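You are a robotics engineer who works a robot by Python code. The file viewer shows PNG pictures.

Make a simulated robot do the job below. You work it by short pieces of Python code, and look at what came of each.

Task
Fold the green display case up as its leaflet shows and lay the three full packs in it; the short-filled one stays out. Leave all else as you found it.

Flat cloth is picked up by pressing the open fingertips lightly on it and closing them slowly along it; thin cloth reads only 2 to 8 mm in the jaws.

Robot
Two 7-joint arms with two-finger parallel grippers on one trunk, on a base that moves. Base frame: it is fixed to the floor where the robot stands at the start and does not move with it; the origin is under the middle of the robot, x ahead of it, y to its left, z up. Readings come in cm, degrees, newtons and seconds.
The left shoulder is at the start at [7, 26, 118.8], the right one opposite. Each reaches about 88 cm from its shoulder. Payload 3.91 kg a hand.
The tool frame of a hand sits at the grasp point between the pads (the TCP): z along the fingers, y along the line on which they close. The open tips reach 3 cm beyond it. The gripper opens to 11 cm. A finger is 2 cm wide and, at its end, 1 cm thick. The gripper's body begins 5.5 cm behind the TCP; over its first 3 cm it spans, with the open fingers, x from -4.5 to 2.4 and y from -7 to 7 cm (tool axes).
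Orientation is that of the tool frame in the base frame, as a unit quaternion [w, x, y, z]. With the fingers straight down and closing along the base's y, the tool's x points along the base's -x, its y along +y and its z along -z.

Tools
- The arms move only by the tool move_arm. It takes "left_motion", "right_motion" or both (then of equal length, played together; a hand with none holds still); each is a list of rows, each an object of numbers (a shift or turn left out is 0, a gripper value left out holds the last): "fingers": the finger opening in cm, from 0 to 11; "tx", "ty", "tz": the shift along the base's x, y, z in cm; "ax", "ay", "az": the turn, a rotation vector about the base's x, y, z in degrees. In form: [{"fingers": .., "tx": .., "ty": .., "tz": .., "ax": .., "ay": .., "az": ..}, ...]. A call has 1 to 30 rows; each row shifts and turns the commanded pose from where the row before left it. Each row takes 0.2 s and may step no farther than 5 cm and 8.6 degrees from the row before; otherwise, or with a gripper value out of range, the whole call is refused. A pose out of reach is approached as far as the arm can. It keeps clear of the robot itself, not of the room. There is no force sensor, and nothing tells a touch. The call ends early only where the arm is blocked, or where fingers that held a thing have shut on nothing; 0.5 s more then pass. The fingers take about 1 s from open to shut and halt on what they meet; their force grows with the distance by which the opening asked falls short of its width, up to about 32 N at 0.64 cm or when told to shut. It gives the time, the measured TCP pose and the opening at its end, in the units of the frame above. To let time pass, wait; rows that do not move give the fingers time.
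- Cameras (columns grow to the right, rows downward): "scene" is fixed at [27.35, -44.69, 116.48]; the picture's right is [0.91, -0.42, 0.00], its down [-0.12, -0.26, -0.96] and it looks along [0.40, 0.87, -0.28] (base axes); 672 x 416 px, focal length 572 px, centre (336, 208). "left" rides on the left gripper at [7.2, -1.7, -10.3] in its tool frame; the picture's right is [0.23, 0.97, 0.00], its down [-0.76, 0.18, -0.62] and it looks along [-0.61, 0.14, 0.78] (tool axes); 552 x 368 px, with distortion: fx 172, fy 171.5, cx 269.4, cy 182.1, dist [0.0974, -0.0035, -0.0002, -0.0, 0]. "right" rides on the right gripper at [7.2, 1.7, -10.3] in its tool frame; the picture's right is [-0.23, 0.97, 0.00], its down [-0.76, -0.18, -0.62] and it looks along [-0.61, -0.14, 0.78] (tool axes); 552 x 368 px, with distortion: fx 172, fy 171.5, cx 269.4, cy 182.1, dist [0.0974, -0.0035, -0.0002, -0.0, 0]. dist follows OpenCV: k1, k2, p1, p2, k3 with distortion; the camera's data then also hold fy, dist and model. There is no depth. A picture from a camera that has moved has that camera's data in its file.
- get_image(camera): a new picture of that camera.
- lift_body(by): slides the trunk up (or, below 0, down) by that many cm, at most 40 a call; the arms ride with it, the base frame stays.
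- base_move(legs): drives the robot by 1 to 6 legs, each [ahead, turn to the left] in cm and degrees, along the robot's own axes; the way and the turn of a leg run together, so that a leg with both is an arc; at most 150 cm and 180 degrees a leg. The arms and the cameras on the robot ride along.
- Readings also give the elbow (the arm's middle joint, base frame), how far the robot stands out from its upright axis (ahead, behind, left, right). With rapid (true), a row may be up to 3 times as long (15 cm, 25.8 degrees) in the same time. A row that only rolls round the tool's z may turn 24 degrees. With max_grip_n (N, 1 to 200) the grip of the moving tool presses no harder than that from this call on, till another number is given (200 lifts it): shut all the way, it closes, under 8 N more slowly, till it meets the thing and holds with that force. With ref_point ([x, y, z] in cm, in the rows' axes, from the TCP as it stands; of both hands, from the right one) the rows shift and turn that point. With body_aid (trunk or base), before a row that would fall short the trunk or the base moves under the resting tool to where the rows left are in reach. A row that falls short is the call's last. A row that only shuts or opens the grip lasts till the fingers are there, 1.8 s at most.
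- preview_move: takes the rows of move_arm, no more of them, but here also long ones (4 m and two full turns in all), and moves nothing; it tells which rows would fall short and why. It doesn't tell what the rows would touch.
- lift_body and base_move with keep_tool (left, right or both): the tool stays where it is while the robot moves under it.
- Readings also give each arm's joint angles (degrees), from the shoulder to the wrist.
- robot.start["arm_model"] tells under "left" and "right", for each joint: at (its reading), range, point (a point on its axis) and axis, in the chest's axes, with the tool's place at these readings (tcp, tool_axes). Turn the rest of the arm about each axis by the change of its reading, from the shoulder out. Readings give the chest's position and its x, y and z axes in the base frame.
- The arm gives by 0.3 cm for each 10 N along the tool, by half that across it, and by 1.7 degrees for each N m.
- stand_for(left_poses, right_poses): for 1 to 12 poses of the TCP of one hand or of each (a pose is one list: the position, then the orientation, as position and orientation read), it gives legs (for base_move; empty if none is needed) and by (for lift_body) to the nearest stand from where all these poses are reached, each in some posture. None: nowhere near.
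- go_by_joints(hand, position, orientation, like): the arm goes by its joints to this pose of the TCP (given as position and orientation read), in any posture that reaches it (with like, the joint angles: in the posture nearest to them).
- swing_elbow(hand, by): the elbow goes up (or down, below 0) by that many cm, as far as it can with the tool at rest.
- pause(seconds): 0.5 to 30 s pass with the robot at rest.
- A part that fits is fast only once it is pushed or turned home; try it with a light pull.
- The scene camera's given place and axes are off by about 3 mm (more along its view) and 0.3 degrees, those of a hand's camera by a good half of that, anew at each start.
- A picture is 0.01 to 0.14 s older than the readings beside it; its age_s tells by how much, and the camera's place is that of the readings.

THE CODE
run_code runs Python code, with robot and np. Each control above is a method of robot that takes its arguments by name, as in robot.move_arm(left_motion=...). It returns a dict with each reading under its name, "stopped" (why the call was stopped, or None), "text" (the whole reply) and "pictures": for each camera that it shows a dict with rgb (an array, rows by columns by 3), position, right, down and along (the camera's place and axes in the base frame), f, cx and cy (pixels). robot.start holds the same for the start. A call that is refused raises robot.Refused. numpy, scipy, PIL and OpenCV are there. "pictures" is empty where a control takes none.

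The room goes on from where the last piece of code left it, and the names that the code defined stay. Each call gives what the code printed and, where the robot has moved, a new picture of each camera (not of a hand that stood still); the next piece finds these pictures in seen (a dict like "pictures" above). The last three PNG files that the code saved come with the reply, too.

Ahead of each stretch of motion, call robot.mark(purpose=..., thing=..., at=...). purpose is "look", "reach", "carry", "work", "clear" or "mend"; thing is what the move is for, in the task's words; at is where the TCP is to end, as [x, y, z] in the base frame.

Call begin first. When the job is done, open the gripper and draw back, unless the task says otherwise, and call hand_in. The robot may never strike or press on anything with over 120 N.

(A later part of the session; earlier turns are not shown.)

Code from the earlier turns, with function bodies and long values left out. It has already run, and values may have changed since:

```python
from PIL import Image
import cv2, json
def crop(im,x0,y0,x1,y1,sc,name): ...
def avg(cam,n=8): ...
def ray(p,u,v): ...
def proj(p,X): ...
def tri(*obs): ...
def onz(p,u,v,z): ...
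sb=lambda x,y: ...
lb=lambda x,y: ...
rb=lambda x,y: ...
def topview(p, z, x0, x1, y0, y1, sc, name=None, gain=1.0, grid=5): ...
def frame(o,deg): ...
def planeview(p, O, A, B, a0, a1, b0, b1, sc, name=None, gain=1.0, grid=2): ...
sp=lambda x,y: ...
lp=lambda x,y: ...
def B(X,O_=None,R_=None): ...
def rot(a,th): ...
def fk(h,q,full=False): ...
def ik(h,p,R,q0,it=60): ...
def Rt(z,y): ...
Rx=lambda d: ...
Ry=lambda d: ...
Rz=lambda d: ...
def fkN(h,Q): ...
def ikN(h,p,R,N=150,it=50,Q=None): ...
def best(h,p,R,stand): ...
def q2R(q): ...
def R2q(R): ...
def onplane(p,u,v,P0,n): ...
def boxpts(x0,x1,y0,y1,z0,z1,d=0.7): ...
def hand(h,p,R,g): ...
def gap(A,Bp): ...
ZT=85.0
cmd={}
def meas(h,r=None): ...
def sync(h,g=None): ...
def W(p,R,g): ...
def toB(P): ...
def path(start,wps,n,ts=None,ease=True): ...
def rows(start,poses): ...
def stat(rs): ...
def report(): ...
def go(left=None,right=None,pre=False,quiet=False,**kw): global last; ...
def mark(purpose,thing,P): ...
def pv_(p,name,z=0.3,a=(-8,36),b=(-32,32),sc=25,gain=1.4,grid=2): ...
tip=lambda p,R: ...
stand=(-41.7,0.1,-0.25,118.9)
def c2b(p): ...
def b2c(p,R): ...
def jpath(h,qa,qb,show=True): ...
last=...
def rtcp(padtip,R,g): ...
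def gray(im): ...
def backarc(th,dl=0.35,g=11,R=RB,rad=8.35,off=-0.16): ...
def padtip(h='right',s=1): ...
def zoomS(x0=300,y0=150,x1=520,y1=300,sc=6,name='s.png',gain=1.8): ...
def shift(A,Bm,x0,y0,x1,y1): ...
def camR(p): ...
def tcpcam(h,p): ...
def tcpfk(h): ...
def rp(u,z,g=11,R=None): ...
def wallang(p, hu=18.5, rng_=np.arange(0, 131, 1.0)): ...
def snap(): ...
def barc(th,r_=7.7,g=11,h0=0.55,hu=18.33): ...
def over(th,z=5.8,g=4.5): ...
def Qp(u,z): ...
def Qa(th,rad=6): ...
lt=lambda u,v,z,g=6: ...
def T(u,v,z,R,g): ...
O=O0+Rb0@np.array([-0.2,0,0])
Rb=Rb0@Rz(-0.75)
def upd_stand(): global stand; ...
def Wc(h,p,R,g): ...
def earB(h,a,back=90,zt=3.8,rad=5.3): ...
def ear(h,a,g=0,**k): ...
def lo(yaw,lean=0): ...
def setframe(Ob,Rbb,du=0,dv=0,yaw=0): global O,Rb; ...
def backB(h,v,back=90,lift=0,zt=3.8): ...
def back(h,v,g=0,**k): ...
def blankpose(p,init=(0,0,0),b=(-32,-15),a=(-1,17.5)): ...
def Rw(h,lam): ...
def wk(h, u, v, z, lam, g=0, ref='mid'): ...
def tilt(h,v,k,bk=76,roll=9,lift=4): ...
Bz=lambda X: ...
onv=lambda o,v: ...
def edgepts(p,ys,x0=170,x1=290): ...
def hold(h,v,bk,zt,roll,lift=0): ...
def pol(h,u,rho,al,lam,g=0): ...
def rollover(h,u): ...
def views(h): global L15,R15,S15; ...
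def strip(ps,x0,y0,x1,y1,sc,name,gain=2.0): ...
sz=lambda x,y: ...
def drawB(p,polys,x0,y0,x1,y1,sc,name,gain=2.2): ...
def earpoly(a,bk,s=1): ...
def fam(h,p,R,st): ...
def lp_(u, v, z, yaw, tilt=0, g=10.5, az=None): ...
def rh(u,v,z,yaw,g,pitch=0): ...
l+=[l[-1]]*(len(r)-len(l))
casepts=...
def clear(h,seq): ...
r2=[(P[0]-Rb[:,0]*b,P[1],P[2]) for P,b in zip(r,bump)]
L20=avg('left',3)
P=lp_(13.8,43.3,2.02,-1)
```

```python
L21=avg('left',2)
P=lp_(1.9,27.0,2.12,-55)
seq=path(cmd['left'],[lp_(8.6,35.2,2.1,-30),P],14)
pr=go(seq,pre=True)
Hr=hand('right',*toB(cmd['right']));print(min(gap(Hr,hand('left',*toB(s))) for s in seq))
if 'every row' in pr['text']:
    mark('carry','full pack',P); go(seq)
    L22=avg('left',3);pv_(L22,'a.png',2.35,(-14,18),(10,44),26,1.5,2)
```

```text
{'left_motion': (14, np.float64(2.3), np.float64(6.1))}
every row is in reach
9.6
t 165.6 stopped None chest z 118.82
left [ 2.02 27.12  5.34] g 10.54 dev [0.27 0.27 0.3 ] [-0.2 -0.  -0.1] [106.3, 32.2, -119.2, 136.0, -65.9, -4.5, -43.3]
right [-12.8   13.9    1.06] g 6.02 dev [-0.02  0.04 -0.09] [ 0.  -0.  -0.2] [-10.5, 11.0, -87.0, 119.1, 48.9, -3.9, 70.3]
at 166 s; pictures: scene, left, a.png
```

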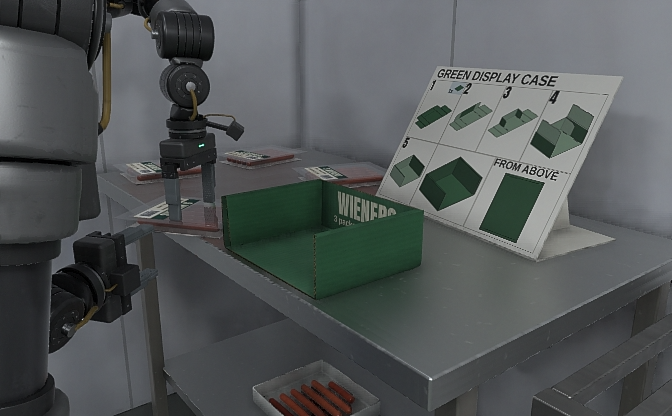

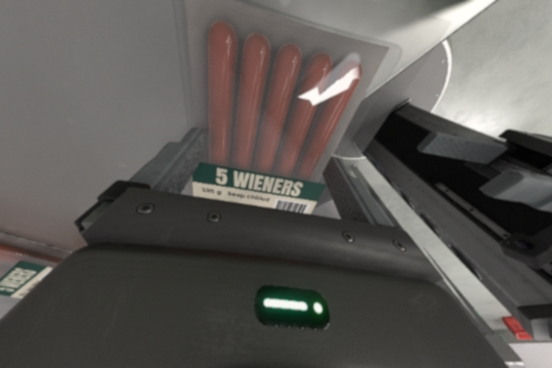

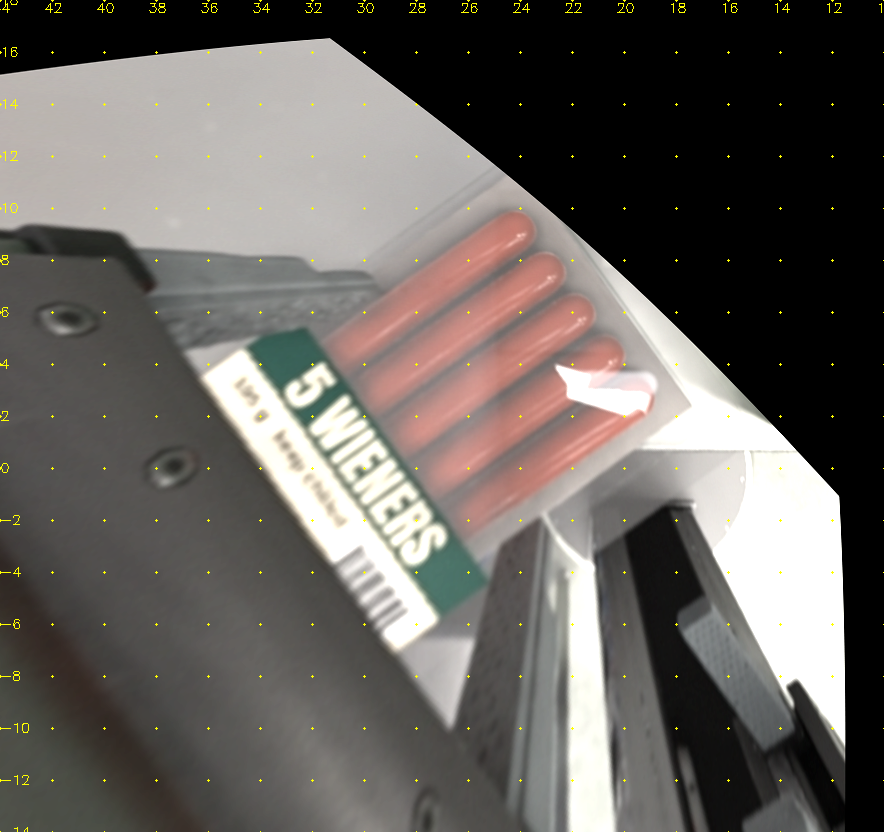

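```python
upd_stand()
for zc in (118.8,123):
  st=(stand[0],stand[1],stand[2],zc)
  for nm,(u,v,yw) in dict(P2=(43.1,35.7,-16),P3=(39.7,66.8,9),P3l=(37.2,66.4,9)).items():
    for tl in (20,30,40,50):
        p,R,g=toB(lp_(u,v,2.1,yw,tl));print(zc,nm,tl,fam('left',p,R,st)[:1])
for zc in (118.8,123):
  st=(stand[0],stand[1],stand[2],zc)
  for a in [(-2,24.9,1.1,35),(-2,24.9,4,35),(-14,14,4,25),(-15,3,4,8),(-13,0,4,0),(-1.5,0,1.5,0),(-5,0,1.5,0),(2,0,2,0),(1.5,0,6,0),(-14,0,8,0),(-3,0,6.5,0)]:
    p,R,g=toB(rh(*a,3));print(zc,a,fam('right',p,R,st)[:1])
```

```text
118.8 P2 20 [(18, [72, 13, -6, 21, -49, -67, -154], [43, 34, -8])]
118.8 P2 30 [(36, [90, 27, -107, 48, -47, 5, -77], [42, 40, -1])]
118.8 P2 40 [(46, [86, 35, -100, 62, -38, -7, -77], [39, 45, -3])]
118.8 P2 50 [(55, [77, 41, -91, 71, -28, -16, -84], [37, 49, -7])]
118.8 P3 20 []
118.8 P3 30 [(8, [85, 33, -139, 11, -29, 40, -59], [40, 45, -5])]
118.8 P3 40 [(37, [84, 49, -103, 40, -36, 6, -80], [34, 52, -3])]
118.8 P3 50 [(51, [77, 56, -95, 54, -24, -5, -81], [30, 56, -5])]
118.8 P3l 20 [(15, [70, 29, 18, 18, 0, -73, 157], [39, 45, -8])]
118.8 P3l 30 [(31, [89, 44, -115, 33, -44, 16, -76], [36, 50, -2])]
118.8 P3l 40 [(47, [84, 55, -99, 52, -37, -1, -79], [31, 55, -3])]
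118.8 P3l 50 [(57, [73, 61, -87, 63, -26, -11, -83], [27, 58, -6])]
123 P2 20 [(12, [71, 13, -9, 15, -42, -60, -159], [43, 34, -9])]
123 P2 30 [(39, [85, 25, -105, 44, -45, 4, -80], [42, 39, -4])]
123 P2 40 [(49, [80, 34, -98, 59, -35, -7, -81], [39, 45, -6])]
123 P2 50 [(58, [69, 40, -83, 67, -26, -16, -92], [36, 48, -11])]
123 P3 20 []
123 P3 30 [(8, [69, 29, 26, 10, 2, -54, 151], [38, 46, -9])]
123 P3 40 [(33, [81, 46, -111, 36, -27, 10, -73], [35, 51, -6])]
123 P3 50 [(46, [74, 53, -99, 49, -18, -2, -79], [31, 55, -7])]
123 P3l 20 []
123 P3l 30 [(26, [84, 42, -118, 29, -38, 19, -73], [37, 49, -4])]
123 P3l 40 [(46, [78, 53, -100, 48, -32, 0, -79], [32, 54, -6])]
123 P3l 50 [(56, [65, 59, -81, 58, -22, -10, -87], [27, 57, -9])]
118.8 (-2, 24.9, 1.1, 35) [(19, [7, -4, -91, 101, 56, -14, 82], [11, -21, -37])]
118.8 (-2, 24.9, 4, 35) [(18, [5, -5, -89, 106, 54, -17, 76], [10, -20, -37])]
118.8 (-14, 14, 4, 25) [(22, [-20, 7, -90, 121, 57, 5, 59], [-6, -27, -36])]
118.8 (-15, 3, 4, 8) [(16, [-30, 12, -85, 127, 63, 19, 59], [-11, -31, -33])]
118.8 (-13, 0, 4, 0) [(16, [-30, 10, -82, 127, 67, 20, 60], [-11, -29, -33])]
118.8 (-1.5, 0, 1.5, 0) [(22, [-18, 5, -68, 122, 62, 5, 66], [-4, -27, -36])]
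118.8 (-5, 0, 1.5, 0) [(21, [-23, 7, -71, 123, 62, 9, 65], [-7, -28, -35])]
118.8 (2, 0, 2, 0) [(23, [-14, 4, -65, 121, 60, 0, 66], [-1, -26, -37])]
118.8 (1.5, 0, 6, 0) [(16, [-11, 3, -72, 128, 67, -3, 57], [1, -25, -37])]
118.8 (-14, 0, 8, 0) [(9, [-55, 1, -57, 134, 30, 21, 51], [-23, -24, -23])]
118.8 (-3, 0, 6.5, 0) [(12, [-15, 5, -78, 131, 70, 3, 54], [-2, -26, -37])]
123 (-2, 24.9, 1.1, 35) [(20, [5, -3, -90, 94, 53, -8, 88], [10, -21, -37])]
123 (-2, 24.9, 4, 35) [(19, [7, -3, -91, 99, 55, -12, 84], [11, -21, -37])]
123 (-14, 14, 4, 25) [(29, [-22, 8, -84, 114, 52, 9, 66], [-7, -28, -35])]
123 (-15, 3, 4, 8) [(24, [-33, 12, -76, 119, 57, 21, 67], [-13, -31, -32])]
123 (-13, 0, 4, 0) [(24, [-36, 9, -70, 120, 57, 23, 68], [-14, -29, -31])]
123 (-1.5, 0, 1.5, 0) [(27, [-21, 5, -63, 114, 57, 9, 74], [-5, -27, -36])]
123 (-5, 0, 1.5, 0) [(27, [-28, 5, -60, 115, 52, 14, 72], [-10, -26, -34])]
123 (2, 0, 2, 0) [(26, [-17, 4, -61, 113, 56, 4, 74], [-2, -26, -37])]
123 (1.5, 0, 6, 0) [(23, [-15, 4, -65, 121, 60, 1, 66], [-2, -26, -37])]
123 (-14, 0, 8, 0) [(17, [-33, 10, -80, 127, 64, 22, 60], [-13, -29, -32])]
123 (-3, 0, 6.5, 0) [(20, [-20, 6, -70, 124, 62, 6, 64], [-5, -27, -36])]
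at 166 s; pictures: none, as the robot has not moved
```

```python
def nrm(y): return np.array([np.cos(np.radians(y)),np.sin(np.radians(y))])
c=np.array([1.75,27.45]);tp=c-4.6*nrm(35.3);print(tp)
PL=lp_(43.0,35.8,4.2,-16,35)
l=path(cmd['left'],[lp_(2.6,27.3,6,-55),lp_(8,29.5,9,-50,3),lp_(28,34,9,-30,22),PL],20,ts=[1.3,2.4,5.5,9])
PR=rh(tp[0],tp[1],1.15,35.3,5.5)
r=[cmd['right']]*5+path(cmd['right'],[PR],9);r+= [PR]*(20-len(r))
print([gap(hand('left',*toB(a)),hand('right',*toB(b))) for a,b in zip(l,r)])
print([gap(hand('left',*toB(a)),casepts) for a in l])
H=hand('left',*toB(PL));print(H.min(0),H.max(0))
print([hand('left',*toB(a))[:,1].min().round(0) for a in l])
clear('right',r[12:14])
pr=go(l,r,pre=True)
for zc in (118.8,124):
  st=(stand[0],stand[1],stand[2],zc)
  for a in [(-2,24.9,11,35),(-1.5,12,11.5,17),(-1.5,0,11,0)]:
    for pt in (0,-10):
        p,R,g=toB(rh(*a,3,pt));print(zc,a,pt,fam('right',p,R,st)[:1])
```

```text
[-2.00423291 24.79185493]
[np.float64(9.6), np.float64(9.7), np.float64(9.9), np.float64(10.3), np.float64(11.1), np.float64(13.0), np.float64(15.8), np.float64(18.2), np.float64(21.0), np.float64(24.0), np.float64(26.9), np.float64(28.9), np.float64(30.6), np.float64(31.4), np.float64(32.4), np.float64(33.1), np.float64(33.5), np.float64(33.7), np.float64(33.8), np.float64(33.8)]
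[np.float64(8.7), np.float64(9.2), np.float64(9.8), np.float64(10.3), np.float64(10.3), np.float64(10.7), np.float64(11.6), np.float64(12.3), np.float64(13.2), np.float64(14.3), np.float64(16.1), np.float64(18.0), np.float64(19.7), np.float64(21.4), np.float64(22.6), np.float64(23.4), np.float64(24.0), np.float64(24.4), np.float64(24.7), np.float64(24.9)]
[23.96702314 29.08257459  4.12      ] [46.14757244 45.03461429 29.3917756 ]
[np.float64(19.0), np.float64(19.0), np.float64(19.0), np.float64(19.0), np.float64(19.0), np.float64(20.0), np.float64(22.0), np.float64(23.0), np.float64(25.0), np.float64(26.0), np.float64(27.0), np.float64(28.0), np.float64(28.0), np.float64(29.0), np.float64(29.0), np.float64(29.0), np.float64(29.0), np.float64(29.0), np.float64(29.0), np.float64(29.0)]
0 [-4.7 22.7  1.2] [ 0.82  0.58 -0.  ] 5.5 case 7.6 table 0.8
1 [-4.3 23.1  1.2] [ 0.82  0.58 -0.  ] 5.5 case 7.4 table 0.4
{'left_motion': (20, np.float64(4.9), np.float64(6.4)), 'right_motion': (20, np.float64(2.2), np.float64(0.1))}
every row is in reach
118.8 (-2, 24.9, 11, 35) 0 [(13, [8, -9, -91, 116, 62, -26, 64], [12, -17, -36])]
118.8 (-2, 24.9, 11, 35) -10 [(16, [7, -6, -90, 111, 54, -12, 73], [12, -19, -37])]
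118.8 (-1.5, 12, 11.5, 17) 0 [(14, [-7, -5, -83, 130, 65, -13, 47], [3, -20, -37])]
118.8 (-1.5, 12, 11.5, 17) -10 [(20, [-4, 0, -85, 124, 62, -2, 59], [5, -23, -38])]
118.8 (-1.5, 0, 11, 0) 0 [(6, [-39, -13, -49, 138, 28, -4, 46], [-14, -15, -30])]
118.8 (-1.5, 0, 11, 0) -10 [(12, [-10, 6, -80, 132, 69, 8, 54], [1, -27, -38])]
124 (-2, 24.9, 11, 35) 0 [(17, [7, -6, -91, 109, 58, -20, 74], [12, -19, -37])]
124 (-2, 24.9, 11, 35) -10 [(19, [6, -4, -89, 103, 53, -5, 81], [11, -20, -37])]
124 (-1.5, 12, 11.5, 17) 0 [(22, [-8, 0, -80, 122, 61, -8, 59], [2, -23, -38])]
124 (-1.5, 12, 11.5, 17) -10 [(25, [-6, 3, -81, 115, 57, 4, 68], [3, -25, -38])]
124 (-1.5, 0, 11, 0) 0 [(14, [-14, 5, -75, 129, 69, 1, 56], [-2, -26, -37])]
124 (-1.5, 0, 11, 0) -10 [(21, [-15, 7, -72, 122, 62, 12, 66], [-2, -28, -37])]
at 166 s; pictures: scene
```

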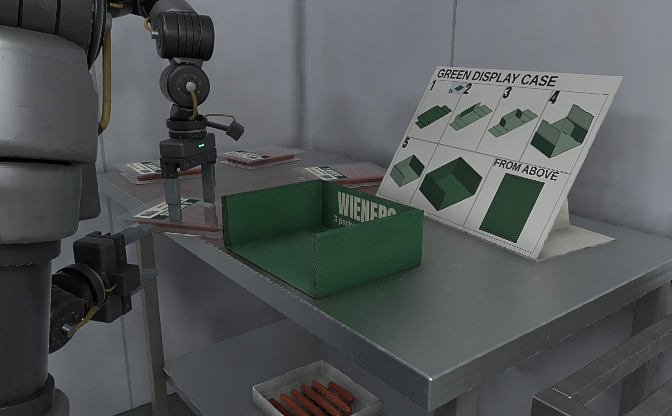

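```python
r=[cmd['right']]*6+path(cmd['right'],[PR],14)
mark('reach','full pack',PR); go(l,r)
S21=zoomS(90,110,450,330,4)
L23=avg('left',3);pv_(L23,'a.png',2.35,(28,58),(20,52),28,1.5,2)
R23=avg('right',3);crop(np.clip(R23['rgb']*1.4,0,255).astype(np.uint8),150,10,400,230,4,'b.png')
```

```text
t 170.1 stopped None chest z 118.64
left [42.24 36.15  7.18] g 10.55 dev [0.25 0.25 0.03] [-0.1  0.3 -0.1] [94.3, 31.0, -114.7, 58.3, -39.0, 3.9, -69.2]
right [-4.37 23.08  1.21] g 5.41 dev [-0.1  -0.06  0.01] [ 0.1 -0.2 -0.1] [-1.1, -3.7, -81.2, 102.8, 44.6, -10.4, 77.4]
at 170 s; pictures: scene, right, left, s.png, a.png, b.png
```

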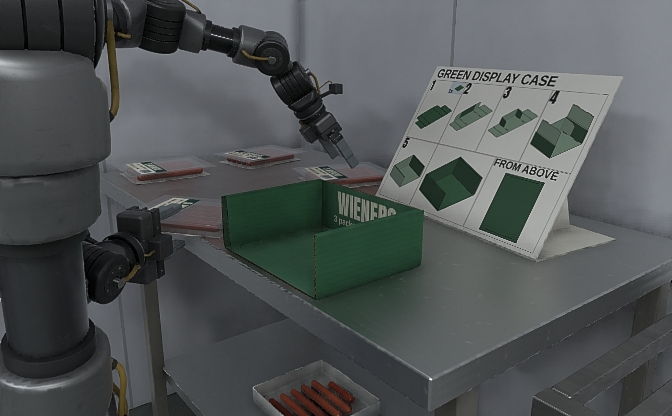

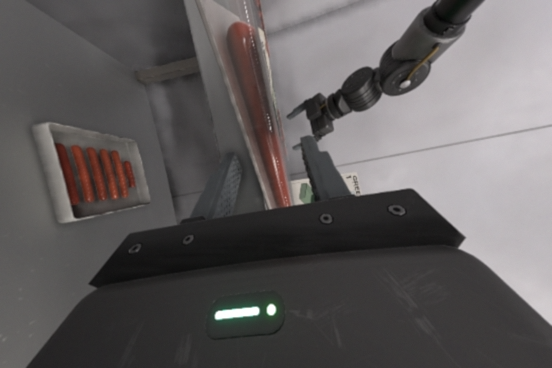

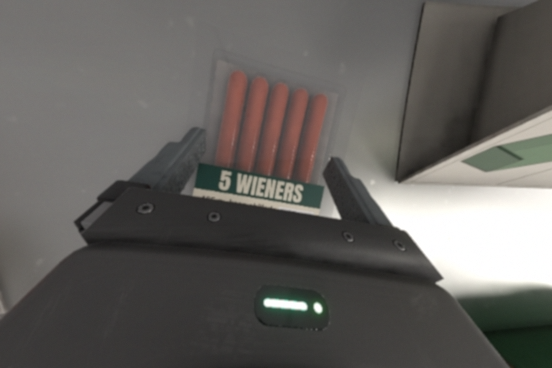

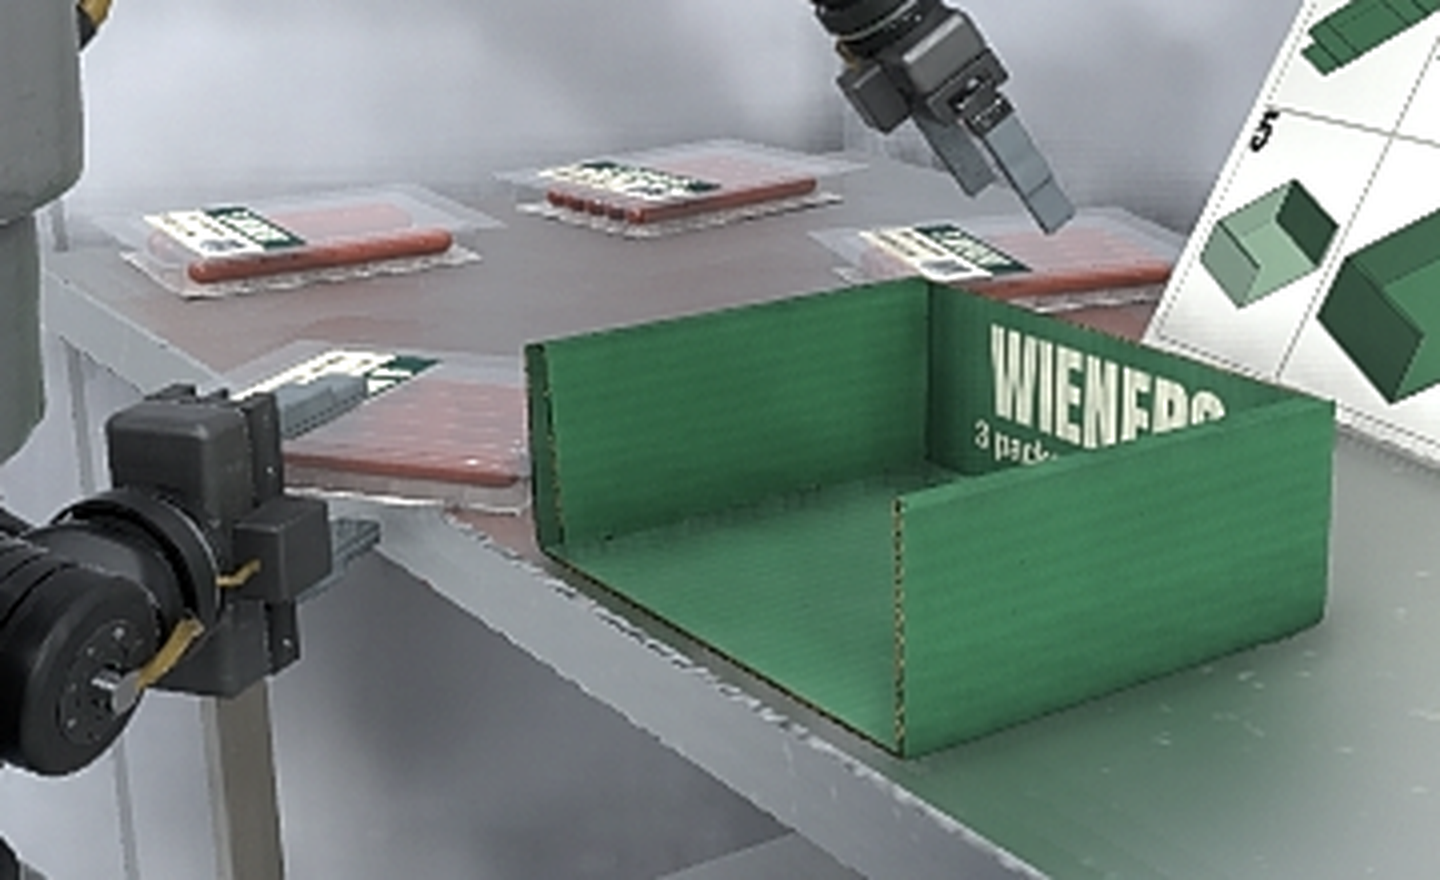

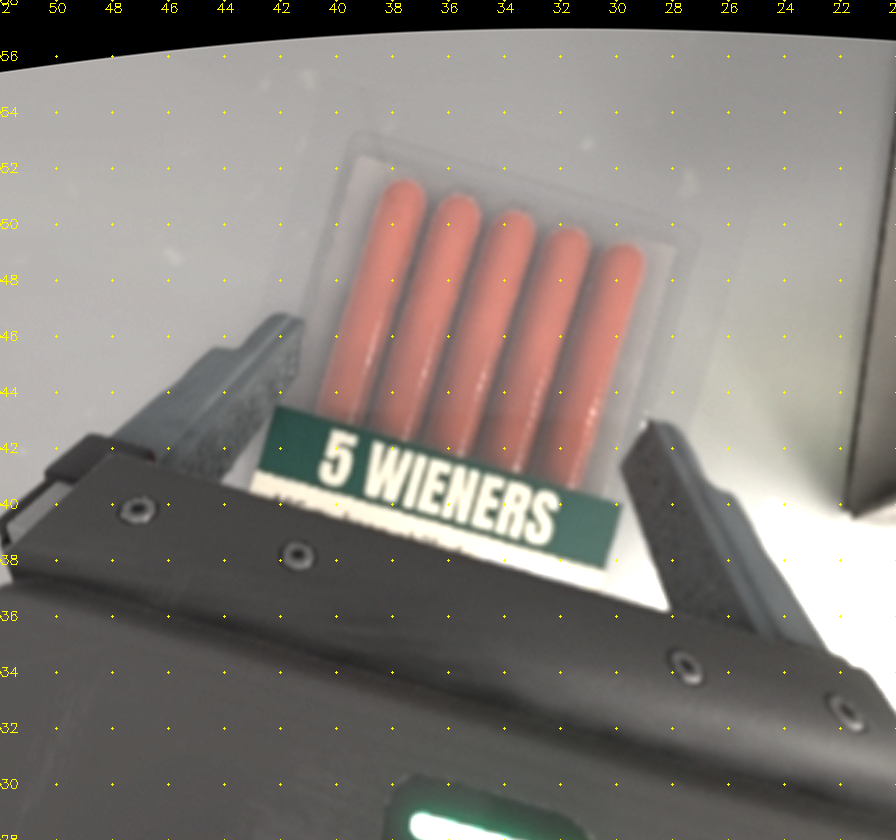

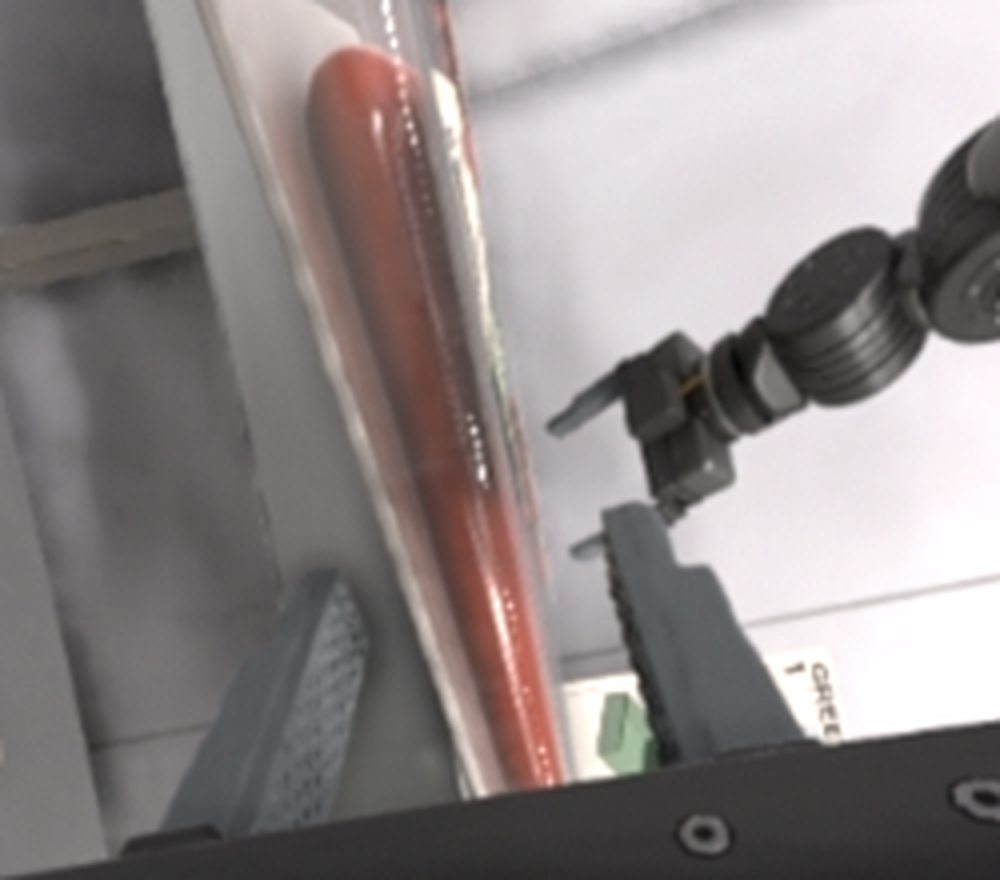

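```python
P=(cmd['right'][0],cmd['right'][1],0.)
go(None,[P],max_grip_n=16)
if 1.7<last['right_opening' if 'right_opening' in last else [k for k in last if k.startswith('right') and ('finger' in k or 'open' in k)][0]]<2.6:
    mark('carry','full pack',rh(-1.5,0,1.5,0,0))
    last=robot.lift_body(by=5,keep_tool='left')
    cmd['right']=(cmd['right'][0]+[0,0,5],cmd['right'][1],0.)
    report()
S22=zoomS(90,110,450,330,4)
R24=avg('right',3);crop(np.clip(R24['rgb']*1.4,0,255).astype(np.uint8),150,0,400,230,4,'b.png')
```

```text
t 172.0 stopped None chest z 118.64
left [42.23 36.16  7.17] g 10.55 dev [0.25 0.27 0.02] [-0.1  0.3 -0.1] [94.3, 31.0, -114.7, 58.3, -39.0, 3.9, -69.2]
right [-4.36 23.1   1.25] g 2.4 dev [-0.08 -0.04  0.05] [ 0.1 -0.2 -0.1] [-1.2, -3.8, -81.2, 102.9, 44.5, -10.6, 77.3]
t 173.5 stopped None chest z 123.68
left [42.31 36.18  7.09] g 10.55 dev [ 0.32  0.28 -0.06] [-0.1  0.3 -0.1] [89.3, 29.4, -116.7, 54.7, -33.4, 4.0, -69.5]
right [-4.31 23.17  6.09] g 2.4 dev [-0.04  0.03 -0.11] [ 0.   0.3 -0.1] [-0.9, -3.8, -81.5, 102.8, 44.9, -10.9, 77.5]
at 174 s; pictures: scene, right, s.png, b.png
```

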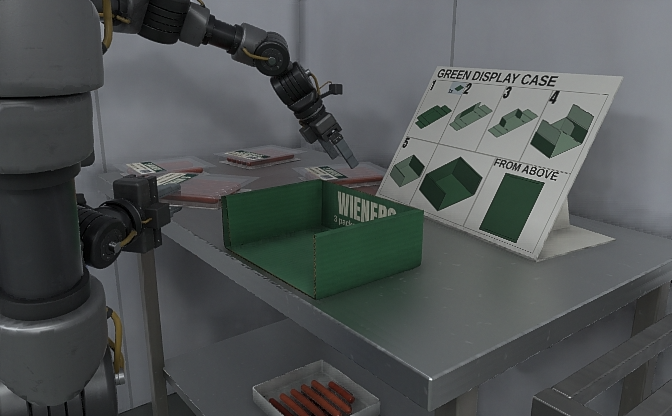

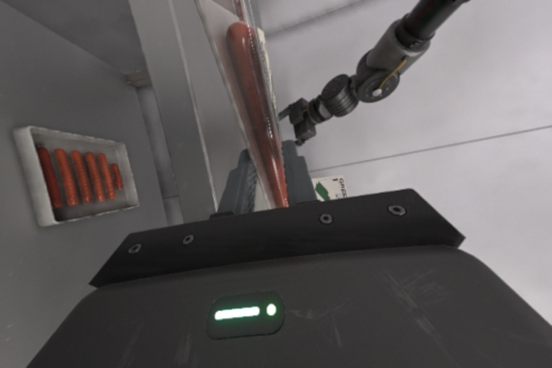

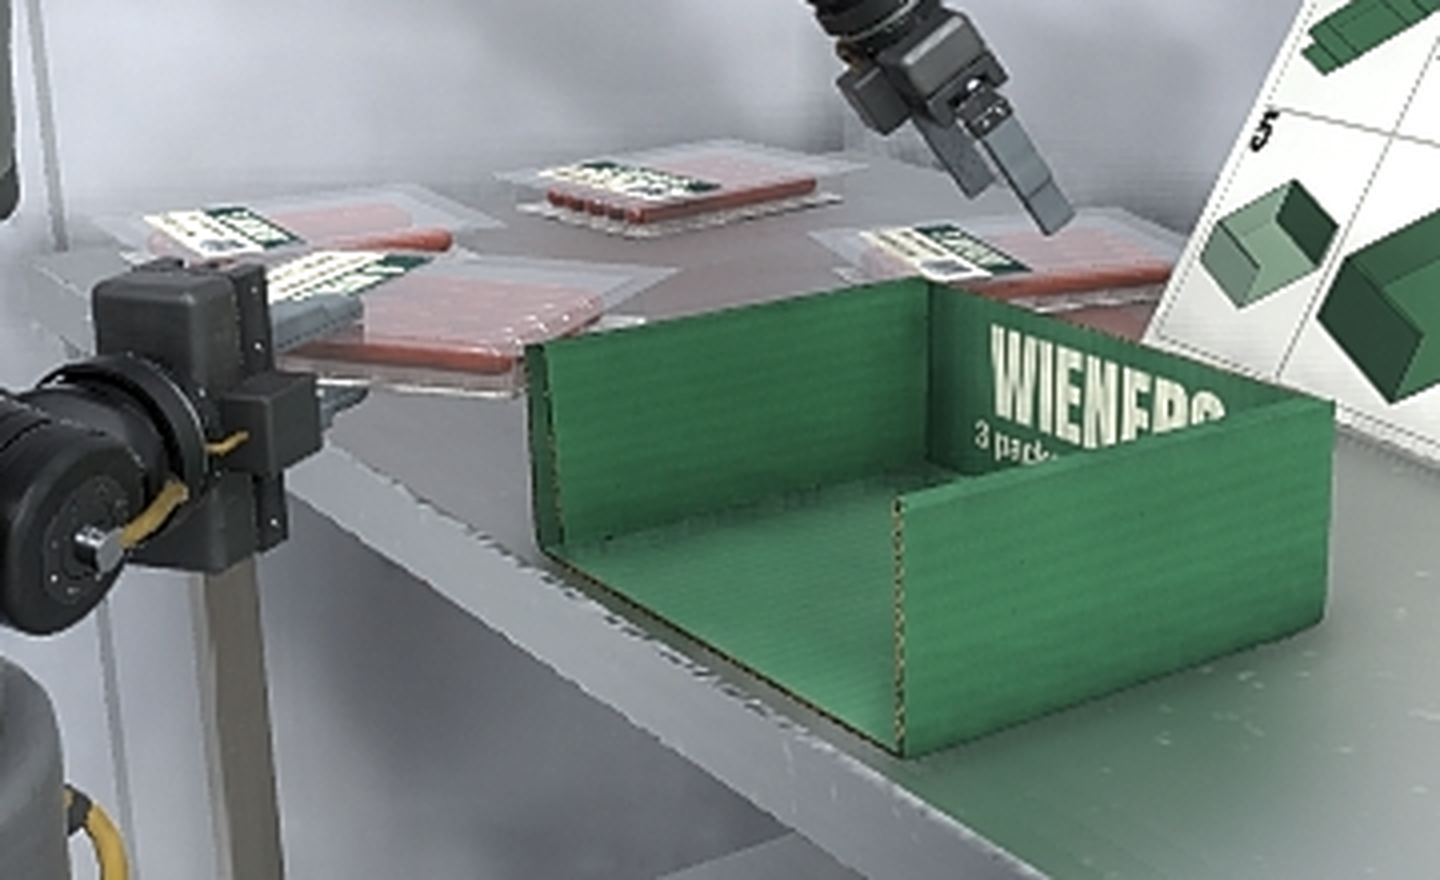

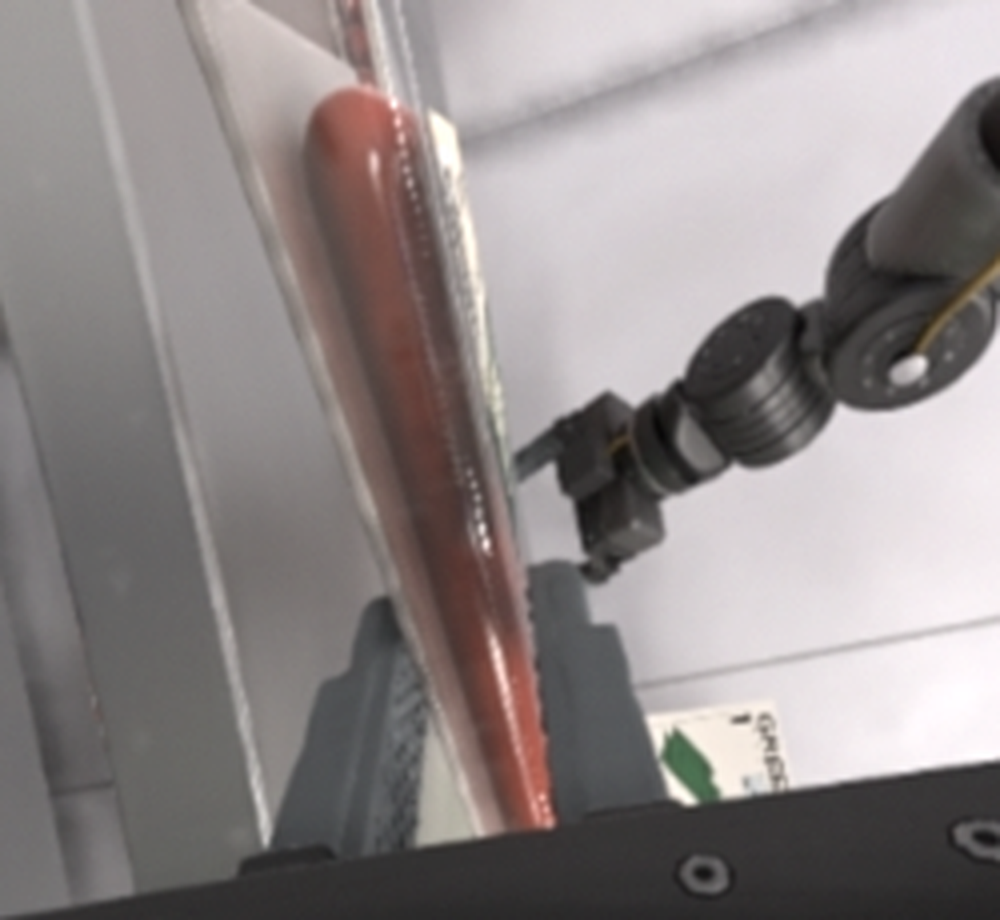

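```python
def packline(c,yaw,z,a=8.0,b=10.1):
    n=nrm(yaw);t=nrm(yaw+90);return [np.r_[c+n*i*a+t*j*b,z] for i,j in((1,1),(1,-1),(-1,-1),(-1,1),(1,1))]
def held(d=4.6):
    p,R,g=toB(meas('right'));q=p+(3+d)*R[:,2];return q[:2],np.degrees(np.arctan2(R[1,2],R[0,2])),q[2]
def caseline(du=0,dv=0):
    return [[(du,dv+12.25,0),(du,dv+12.25,8.6),(du+18.8,dv+12.25,8.6),(du+18.8,dv-12.25,8.6),(du,dv-12.25,8.6),(du,dv-12.25,0),(du+18.8,dv-12.25,0),(du+18.8,dv-12.25,8.6)],[(du,dv+11.25,8.6),(du,dv+11.25,.3),(du,dv-11.25,.3),(du,dv-11.25,8.6)]]
def ov(pic,lines,box,sc,name,gain=1.5):
    x0,y0,x1,y1=box;im=cv2.resize(np.clip(pic['rgb'][y0:y1,x0:x1]*float(gain),0,255).astype(np.uint8),None,fx=sc,fy=sc,interpolation=cv2.INTER_CUBIC)
    for L in lines:
        L=np.array(L,float)
        for a,b in zip(L,L[1:]):
            n=max(2,int(np.linalg.norm(b-a)*1.5));X=O+[0,0,ZT]+np.linspace(a,b,n)@Rb.T
            for q in (proj(pic,X)-[x0,y0])*sc:
                if np.isfinite(q).all() and abs(q).max()<1e4: cv2.circle(im,(int(q[0]),int(q[1])),1,(255,255,0),-1)
    Image.fromarray(im).save(name)
c,y,z=held();print(c,y,z)
Sx=avg('scene',4)
ov(Sx,caseline()+[packline(c,y,z+1.2)],(90,110,450,330),4,'a.png')
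P=rh(-1.7,0,11,0,0)
seq=path(cmd['right'],[rh(-2.3,23.3,11,32,0),rh(-2.3,12,12.2,16,0),rh(-1.8,2,11.8,2,0),P],15)
for s in seq:
    p,R,g=toB(s);q=p+7.6*R[:,2];yy=np.degrees(np.arctan2(R[1,2],R[0,2]))
    pk=boxpts(-8,8,-10.1,10.1,-1.2,1.2,.5)@Rz(yy).T+q;print(gap(pk,casepts),end=' ')
pr=go(None,seq,pre=True)
```

```text
[ 1.89704706 27.55907747] 35.25032787652451 6.058543568543572
2.3 2.0 1.6 1.4 1.6 2.0 2.3 2.4 2.4 2.4 2.3 2.1 2.0 1.6 1.6 {'right_motion': (15, np.float64(3.3), np.float64(4.3))}
every row is in reach
at 174 s; pictures: scene, a.png
```

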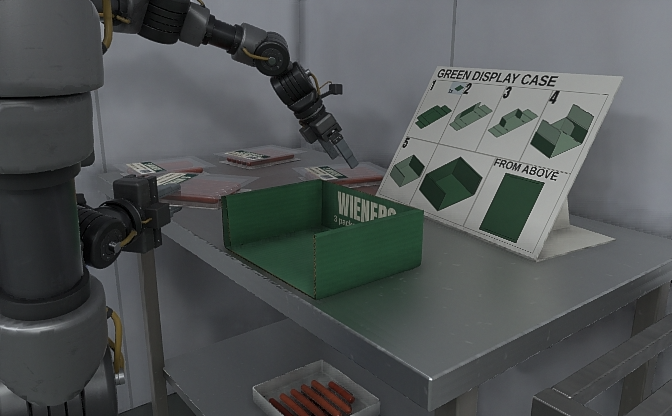

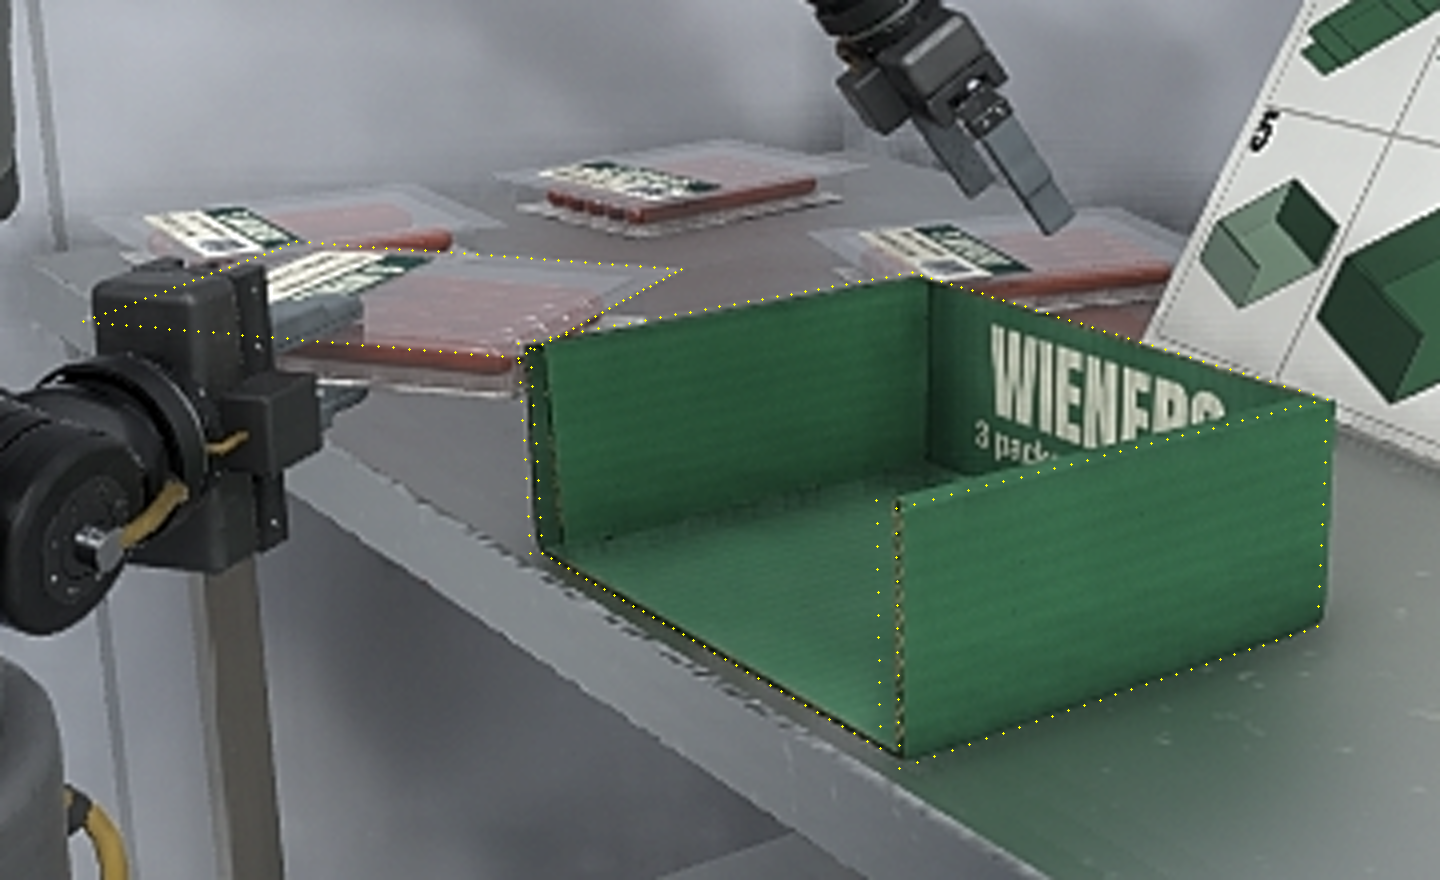

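```python
P=rh(-1.7,0,9.5,0,0)
seq=path(cmd['right'],[rh(-2.3,24,11.2,33,0),rh(-2.3,12,12.4,16,0),rh(-1.8,1.2,11.7,1.5,0),P],16)
go(None,seq)
c,y,z=held();print(c,y,z)
Sx=avg('scene',4);Rx_=avg('right',3)
ov(Sx,[packline(c,y,z+1.2)],(150,120,450,330),5,'a.png')
ov(Rx_,caseline()+[packline(c,y,z+1.2)],(100,0,400,230),4,'b.png')
```

```text
t 177.2 stopped None chest z 123.72
left [42.23 36.2   7.15] g 10.55 dev [ 0.24  0.3  -0.  ] [-0.1  0.3 -0.1] [89.3, 29.4, -116.7, 54.7, -33.4, 4.0, -69.5]
right [-4.71  0.11  9.54] g 2.4 dev [-0.19  0.03 -0.01] [0.2 0.2 0. ] [-15.8, 5.1, -73.8, 127.3, 66.9, 2.6, 59.5]
[2.88653823 0.11168953] 0.003923308919490764 9.520071701916619
at 177 s; pictures: scene, right, a.png, b.png
```

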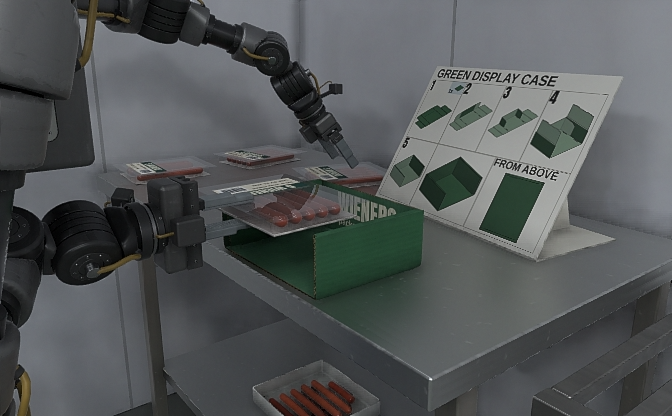

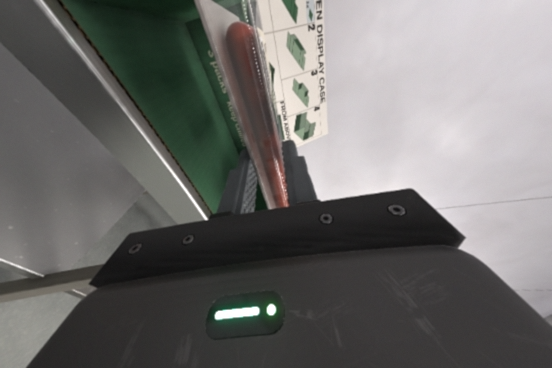

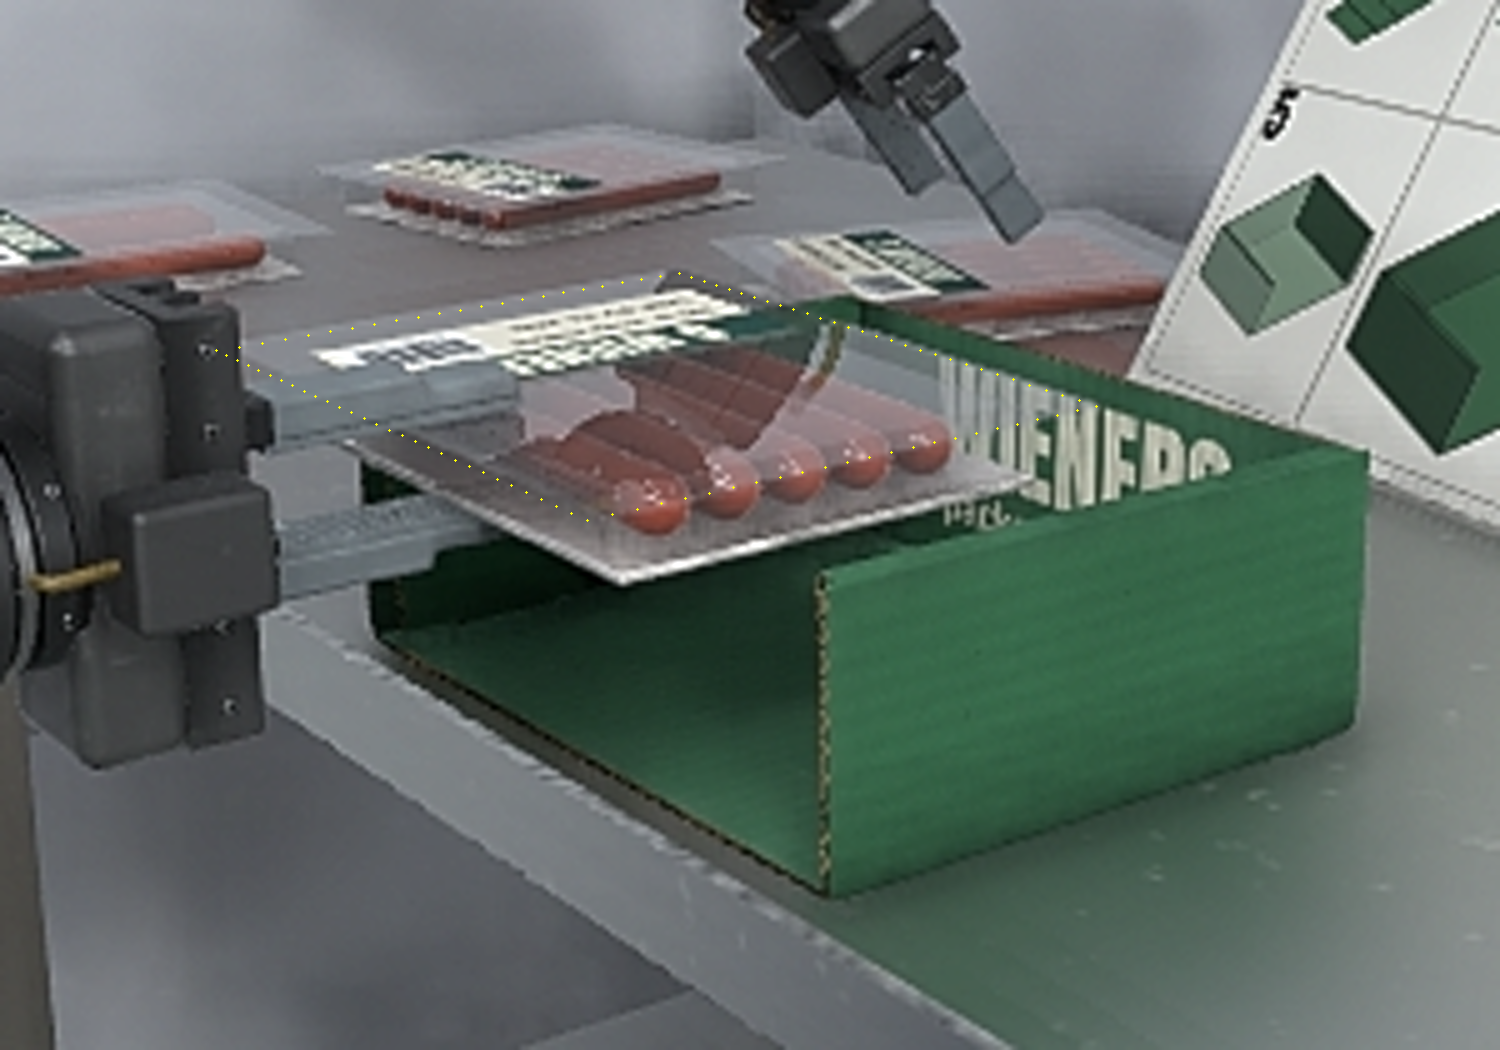

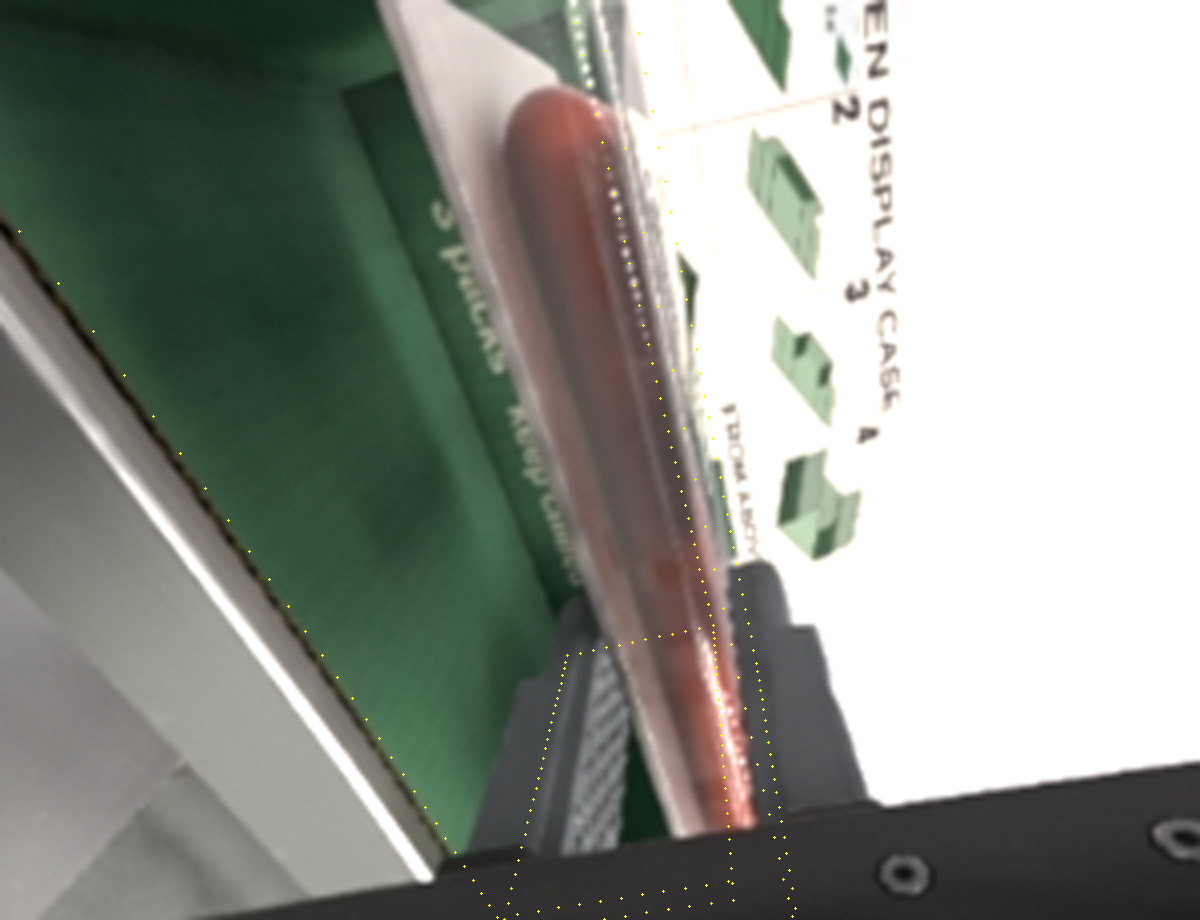

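```python
P=rh(-1.65,-0.05,1.53,0,0)
go(None,path(cmd['right'],[P],7))
mark('clear','full pack',rh(-6.3,0,1.6,0,4.2))
go(None,[rh(-1.65,-0.05,1.53,0,4.2)]+path(rh(-1.65,-0.05,1.53,0,4.2),[rh(-6.3,0,1.9,0,4.2)],4))
Sx=avg('scene',4);Rx_=avg('right',3)
ov(Sx,[packline(np.array([2.95,0]),0,2.7)],(150,120,450,330),5,'a.png')
ov(Rx_,caseline()+[packline(np.array([2.95,0]),0,2.7)],(100,0,400,230),4,'b.png')
```

```text
t 179.0 stopped None chest z 123.72
left [42.24 36.19  7.13] g 10.55 dev [ 0.25  0.29 -0.02] [-0.1  0.3 -0.1] [89.3, 29.4, -116.7, 54.7, -33.4, 4.0, -69.5]
right [-4.57 -0.07  1.65] g 2.4 dev [-0.1  -0.1   0.07] [0.2 0.2 0. ] [-15.1, 7.7, -71.4, 111.4, 67.0, 7.4, 77.2]
t 180.8 stopped None chest z 123.72
left [42.22 36.2   7.15] g 10.55 dev [ 0.23  0.3  -0.  ] [-0.1  0.3 -0.1] [89.3, 29.4, -116.7, 54.7, -33.4, 4.0, -69.5]
right [-9.24  0.07  1.96] g 4.17 dev [-0.12 -0.01  0.01] [0.2 0.2 0. ] [-20.6, 8.8, -74.2, 113.5, 68.0, 13.1, 75.4]
at 181 s; pictures: scene, right, a.png, b.png
```

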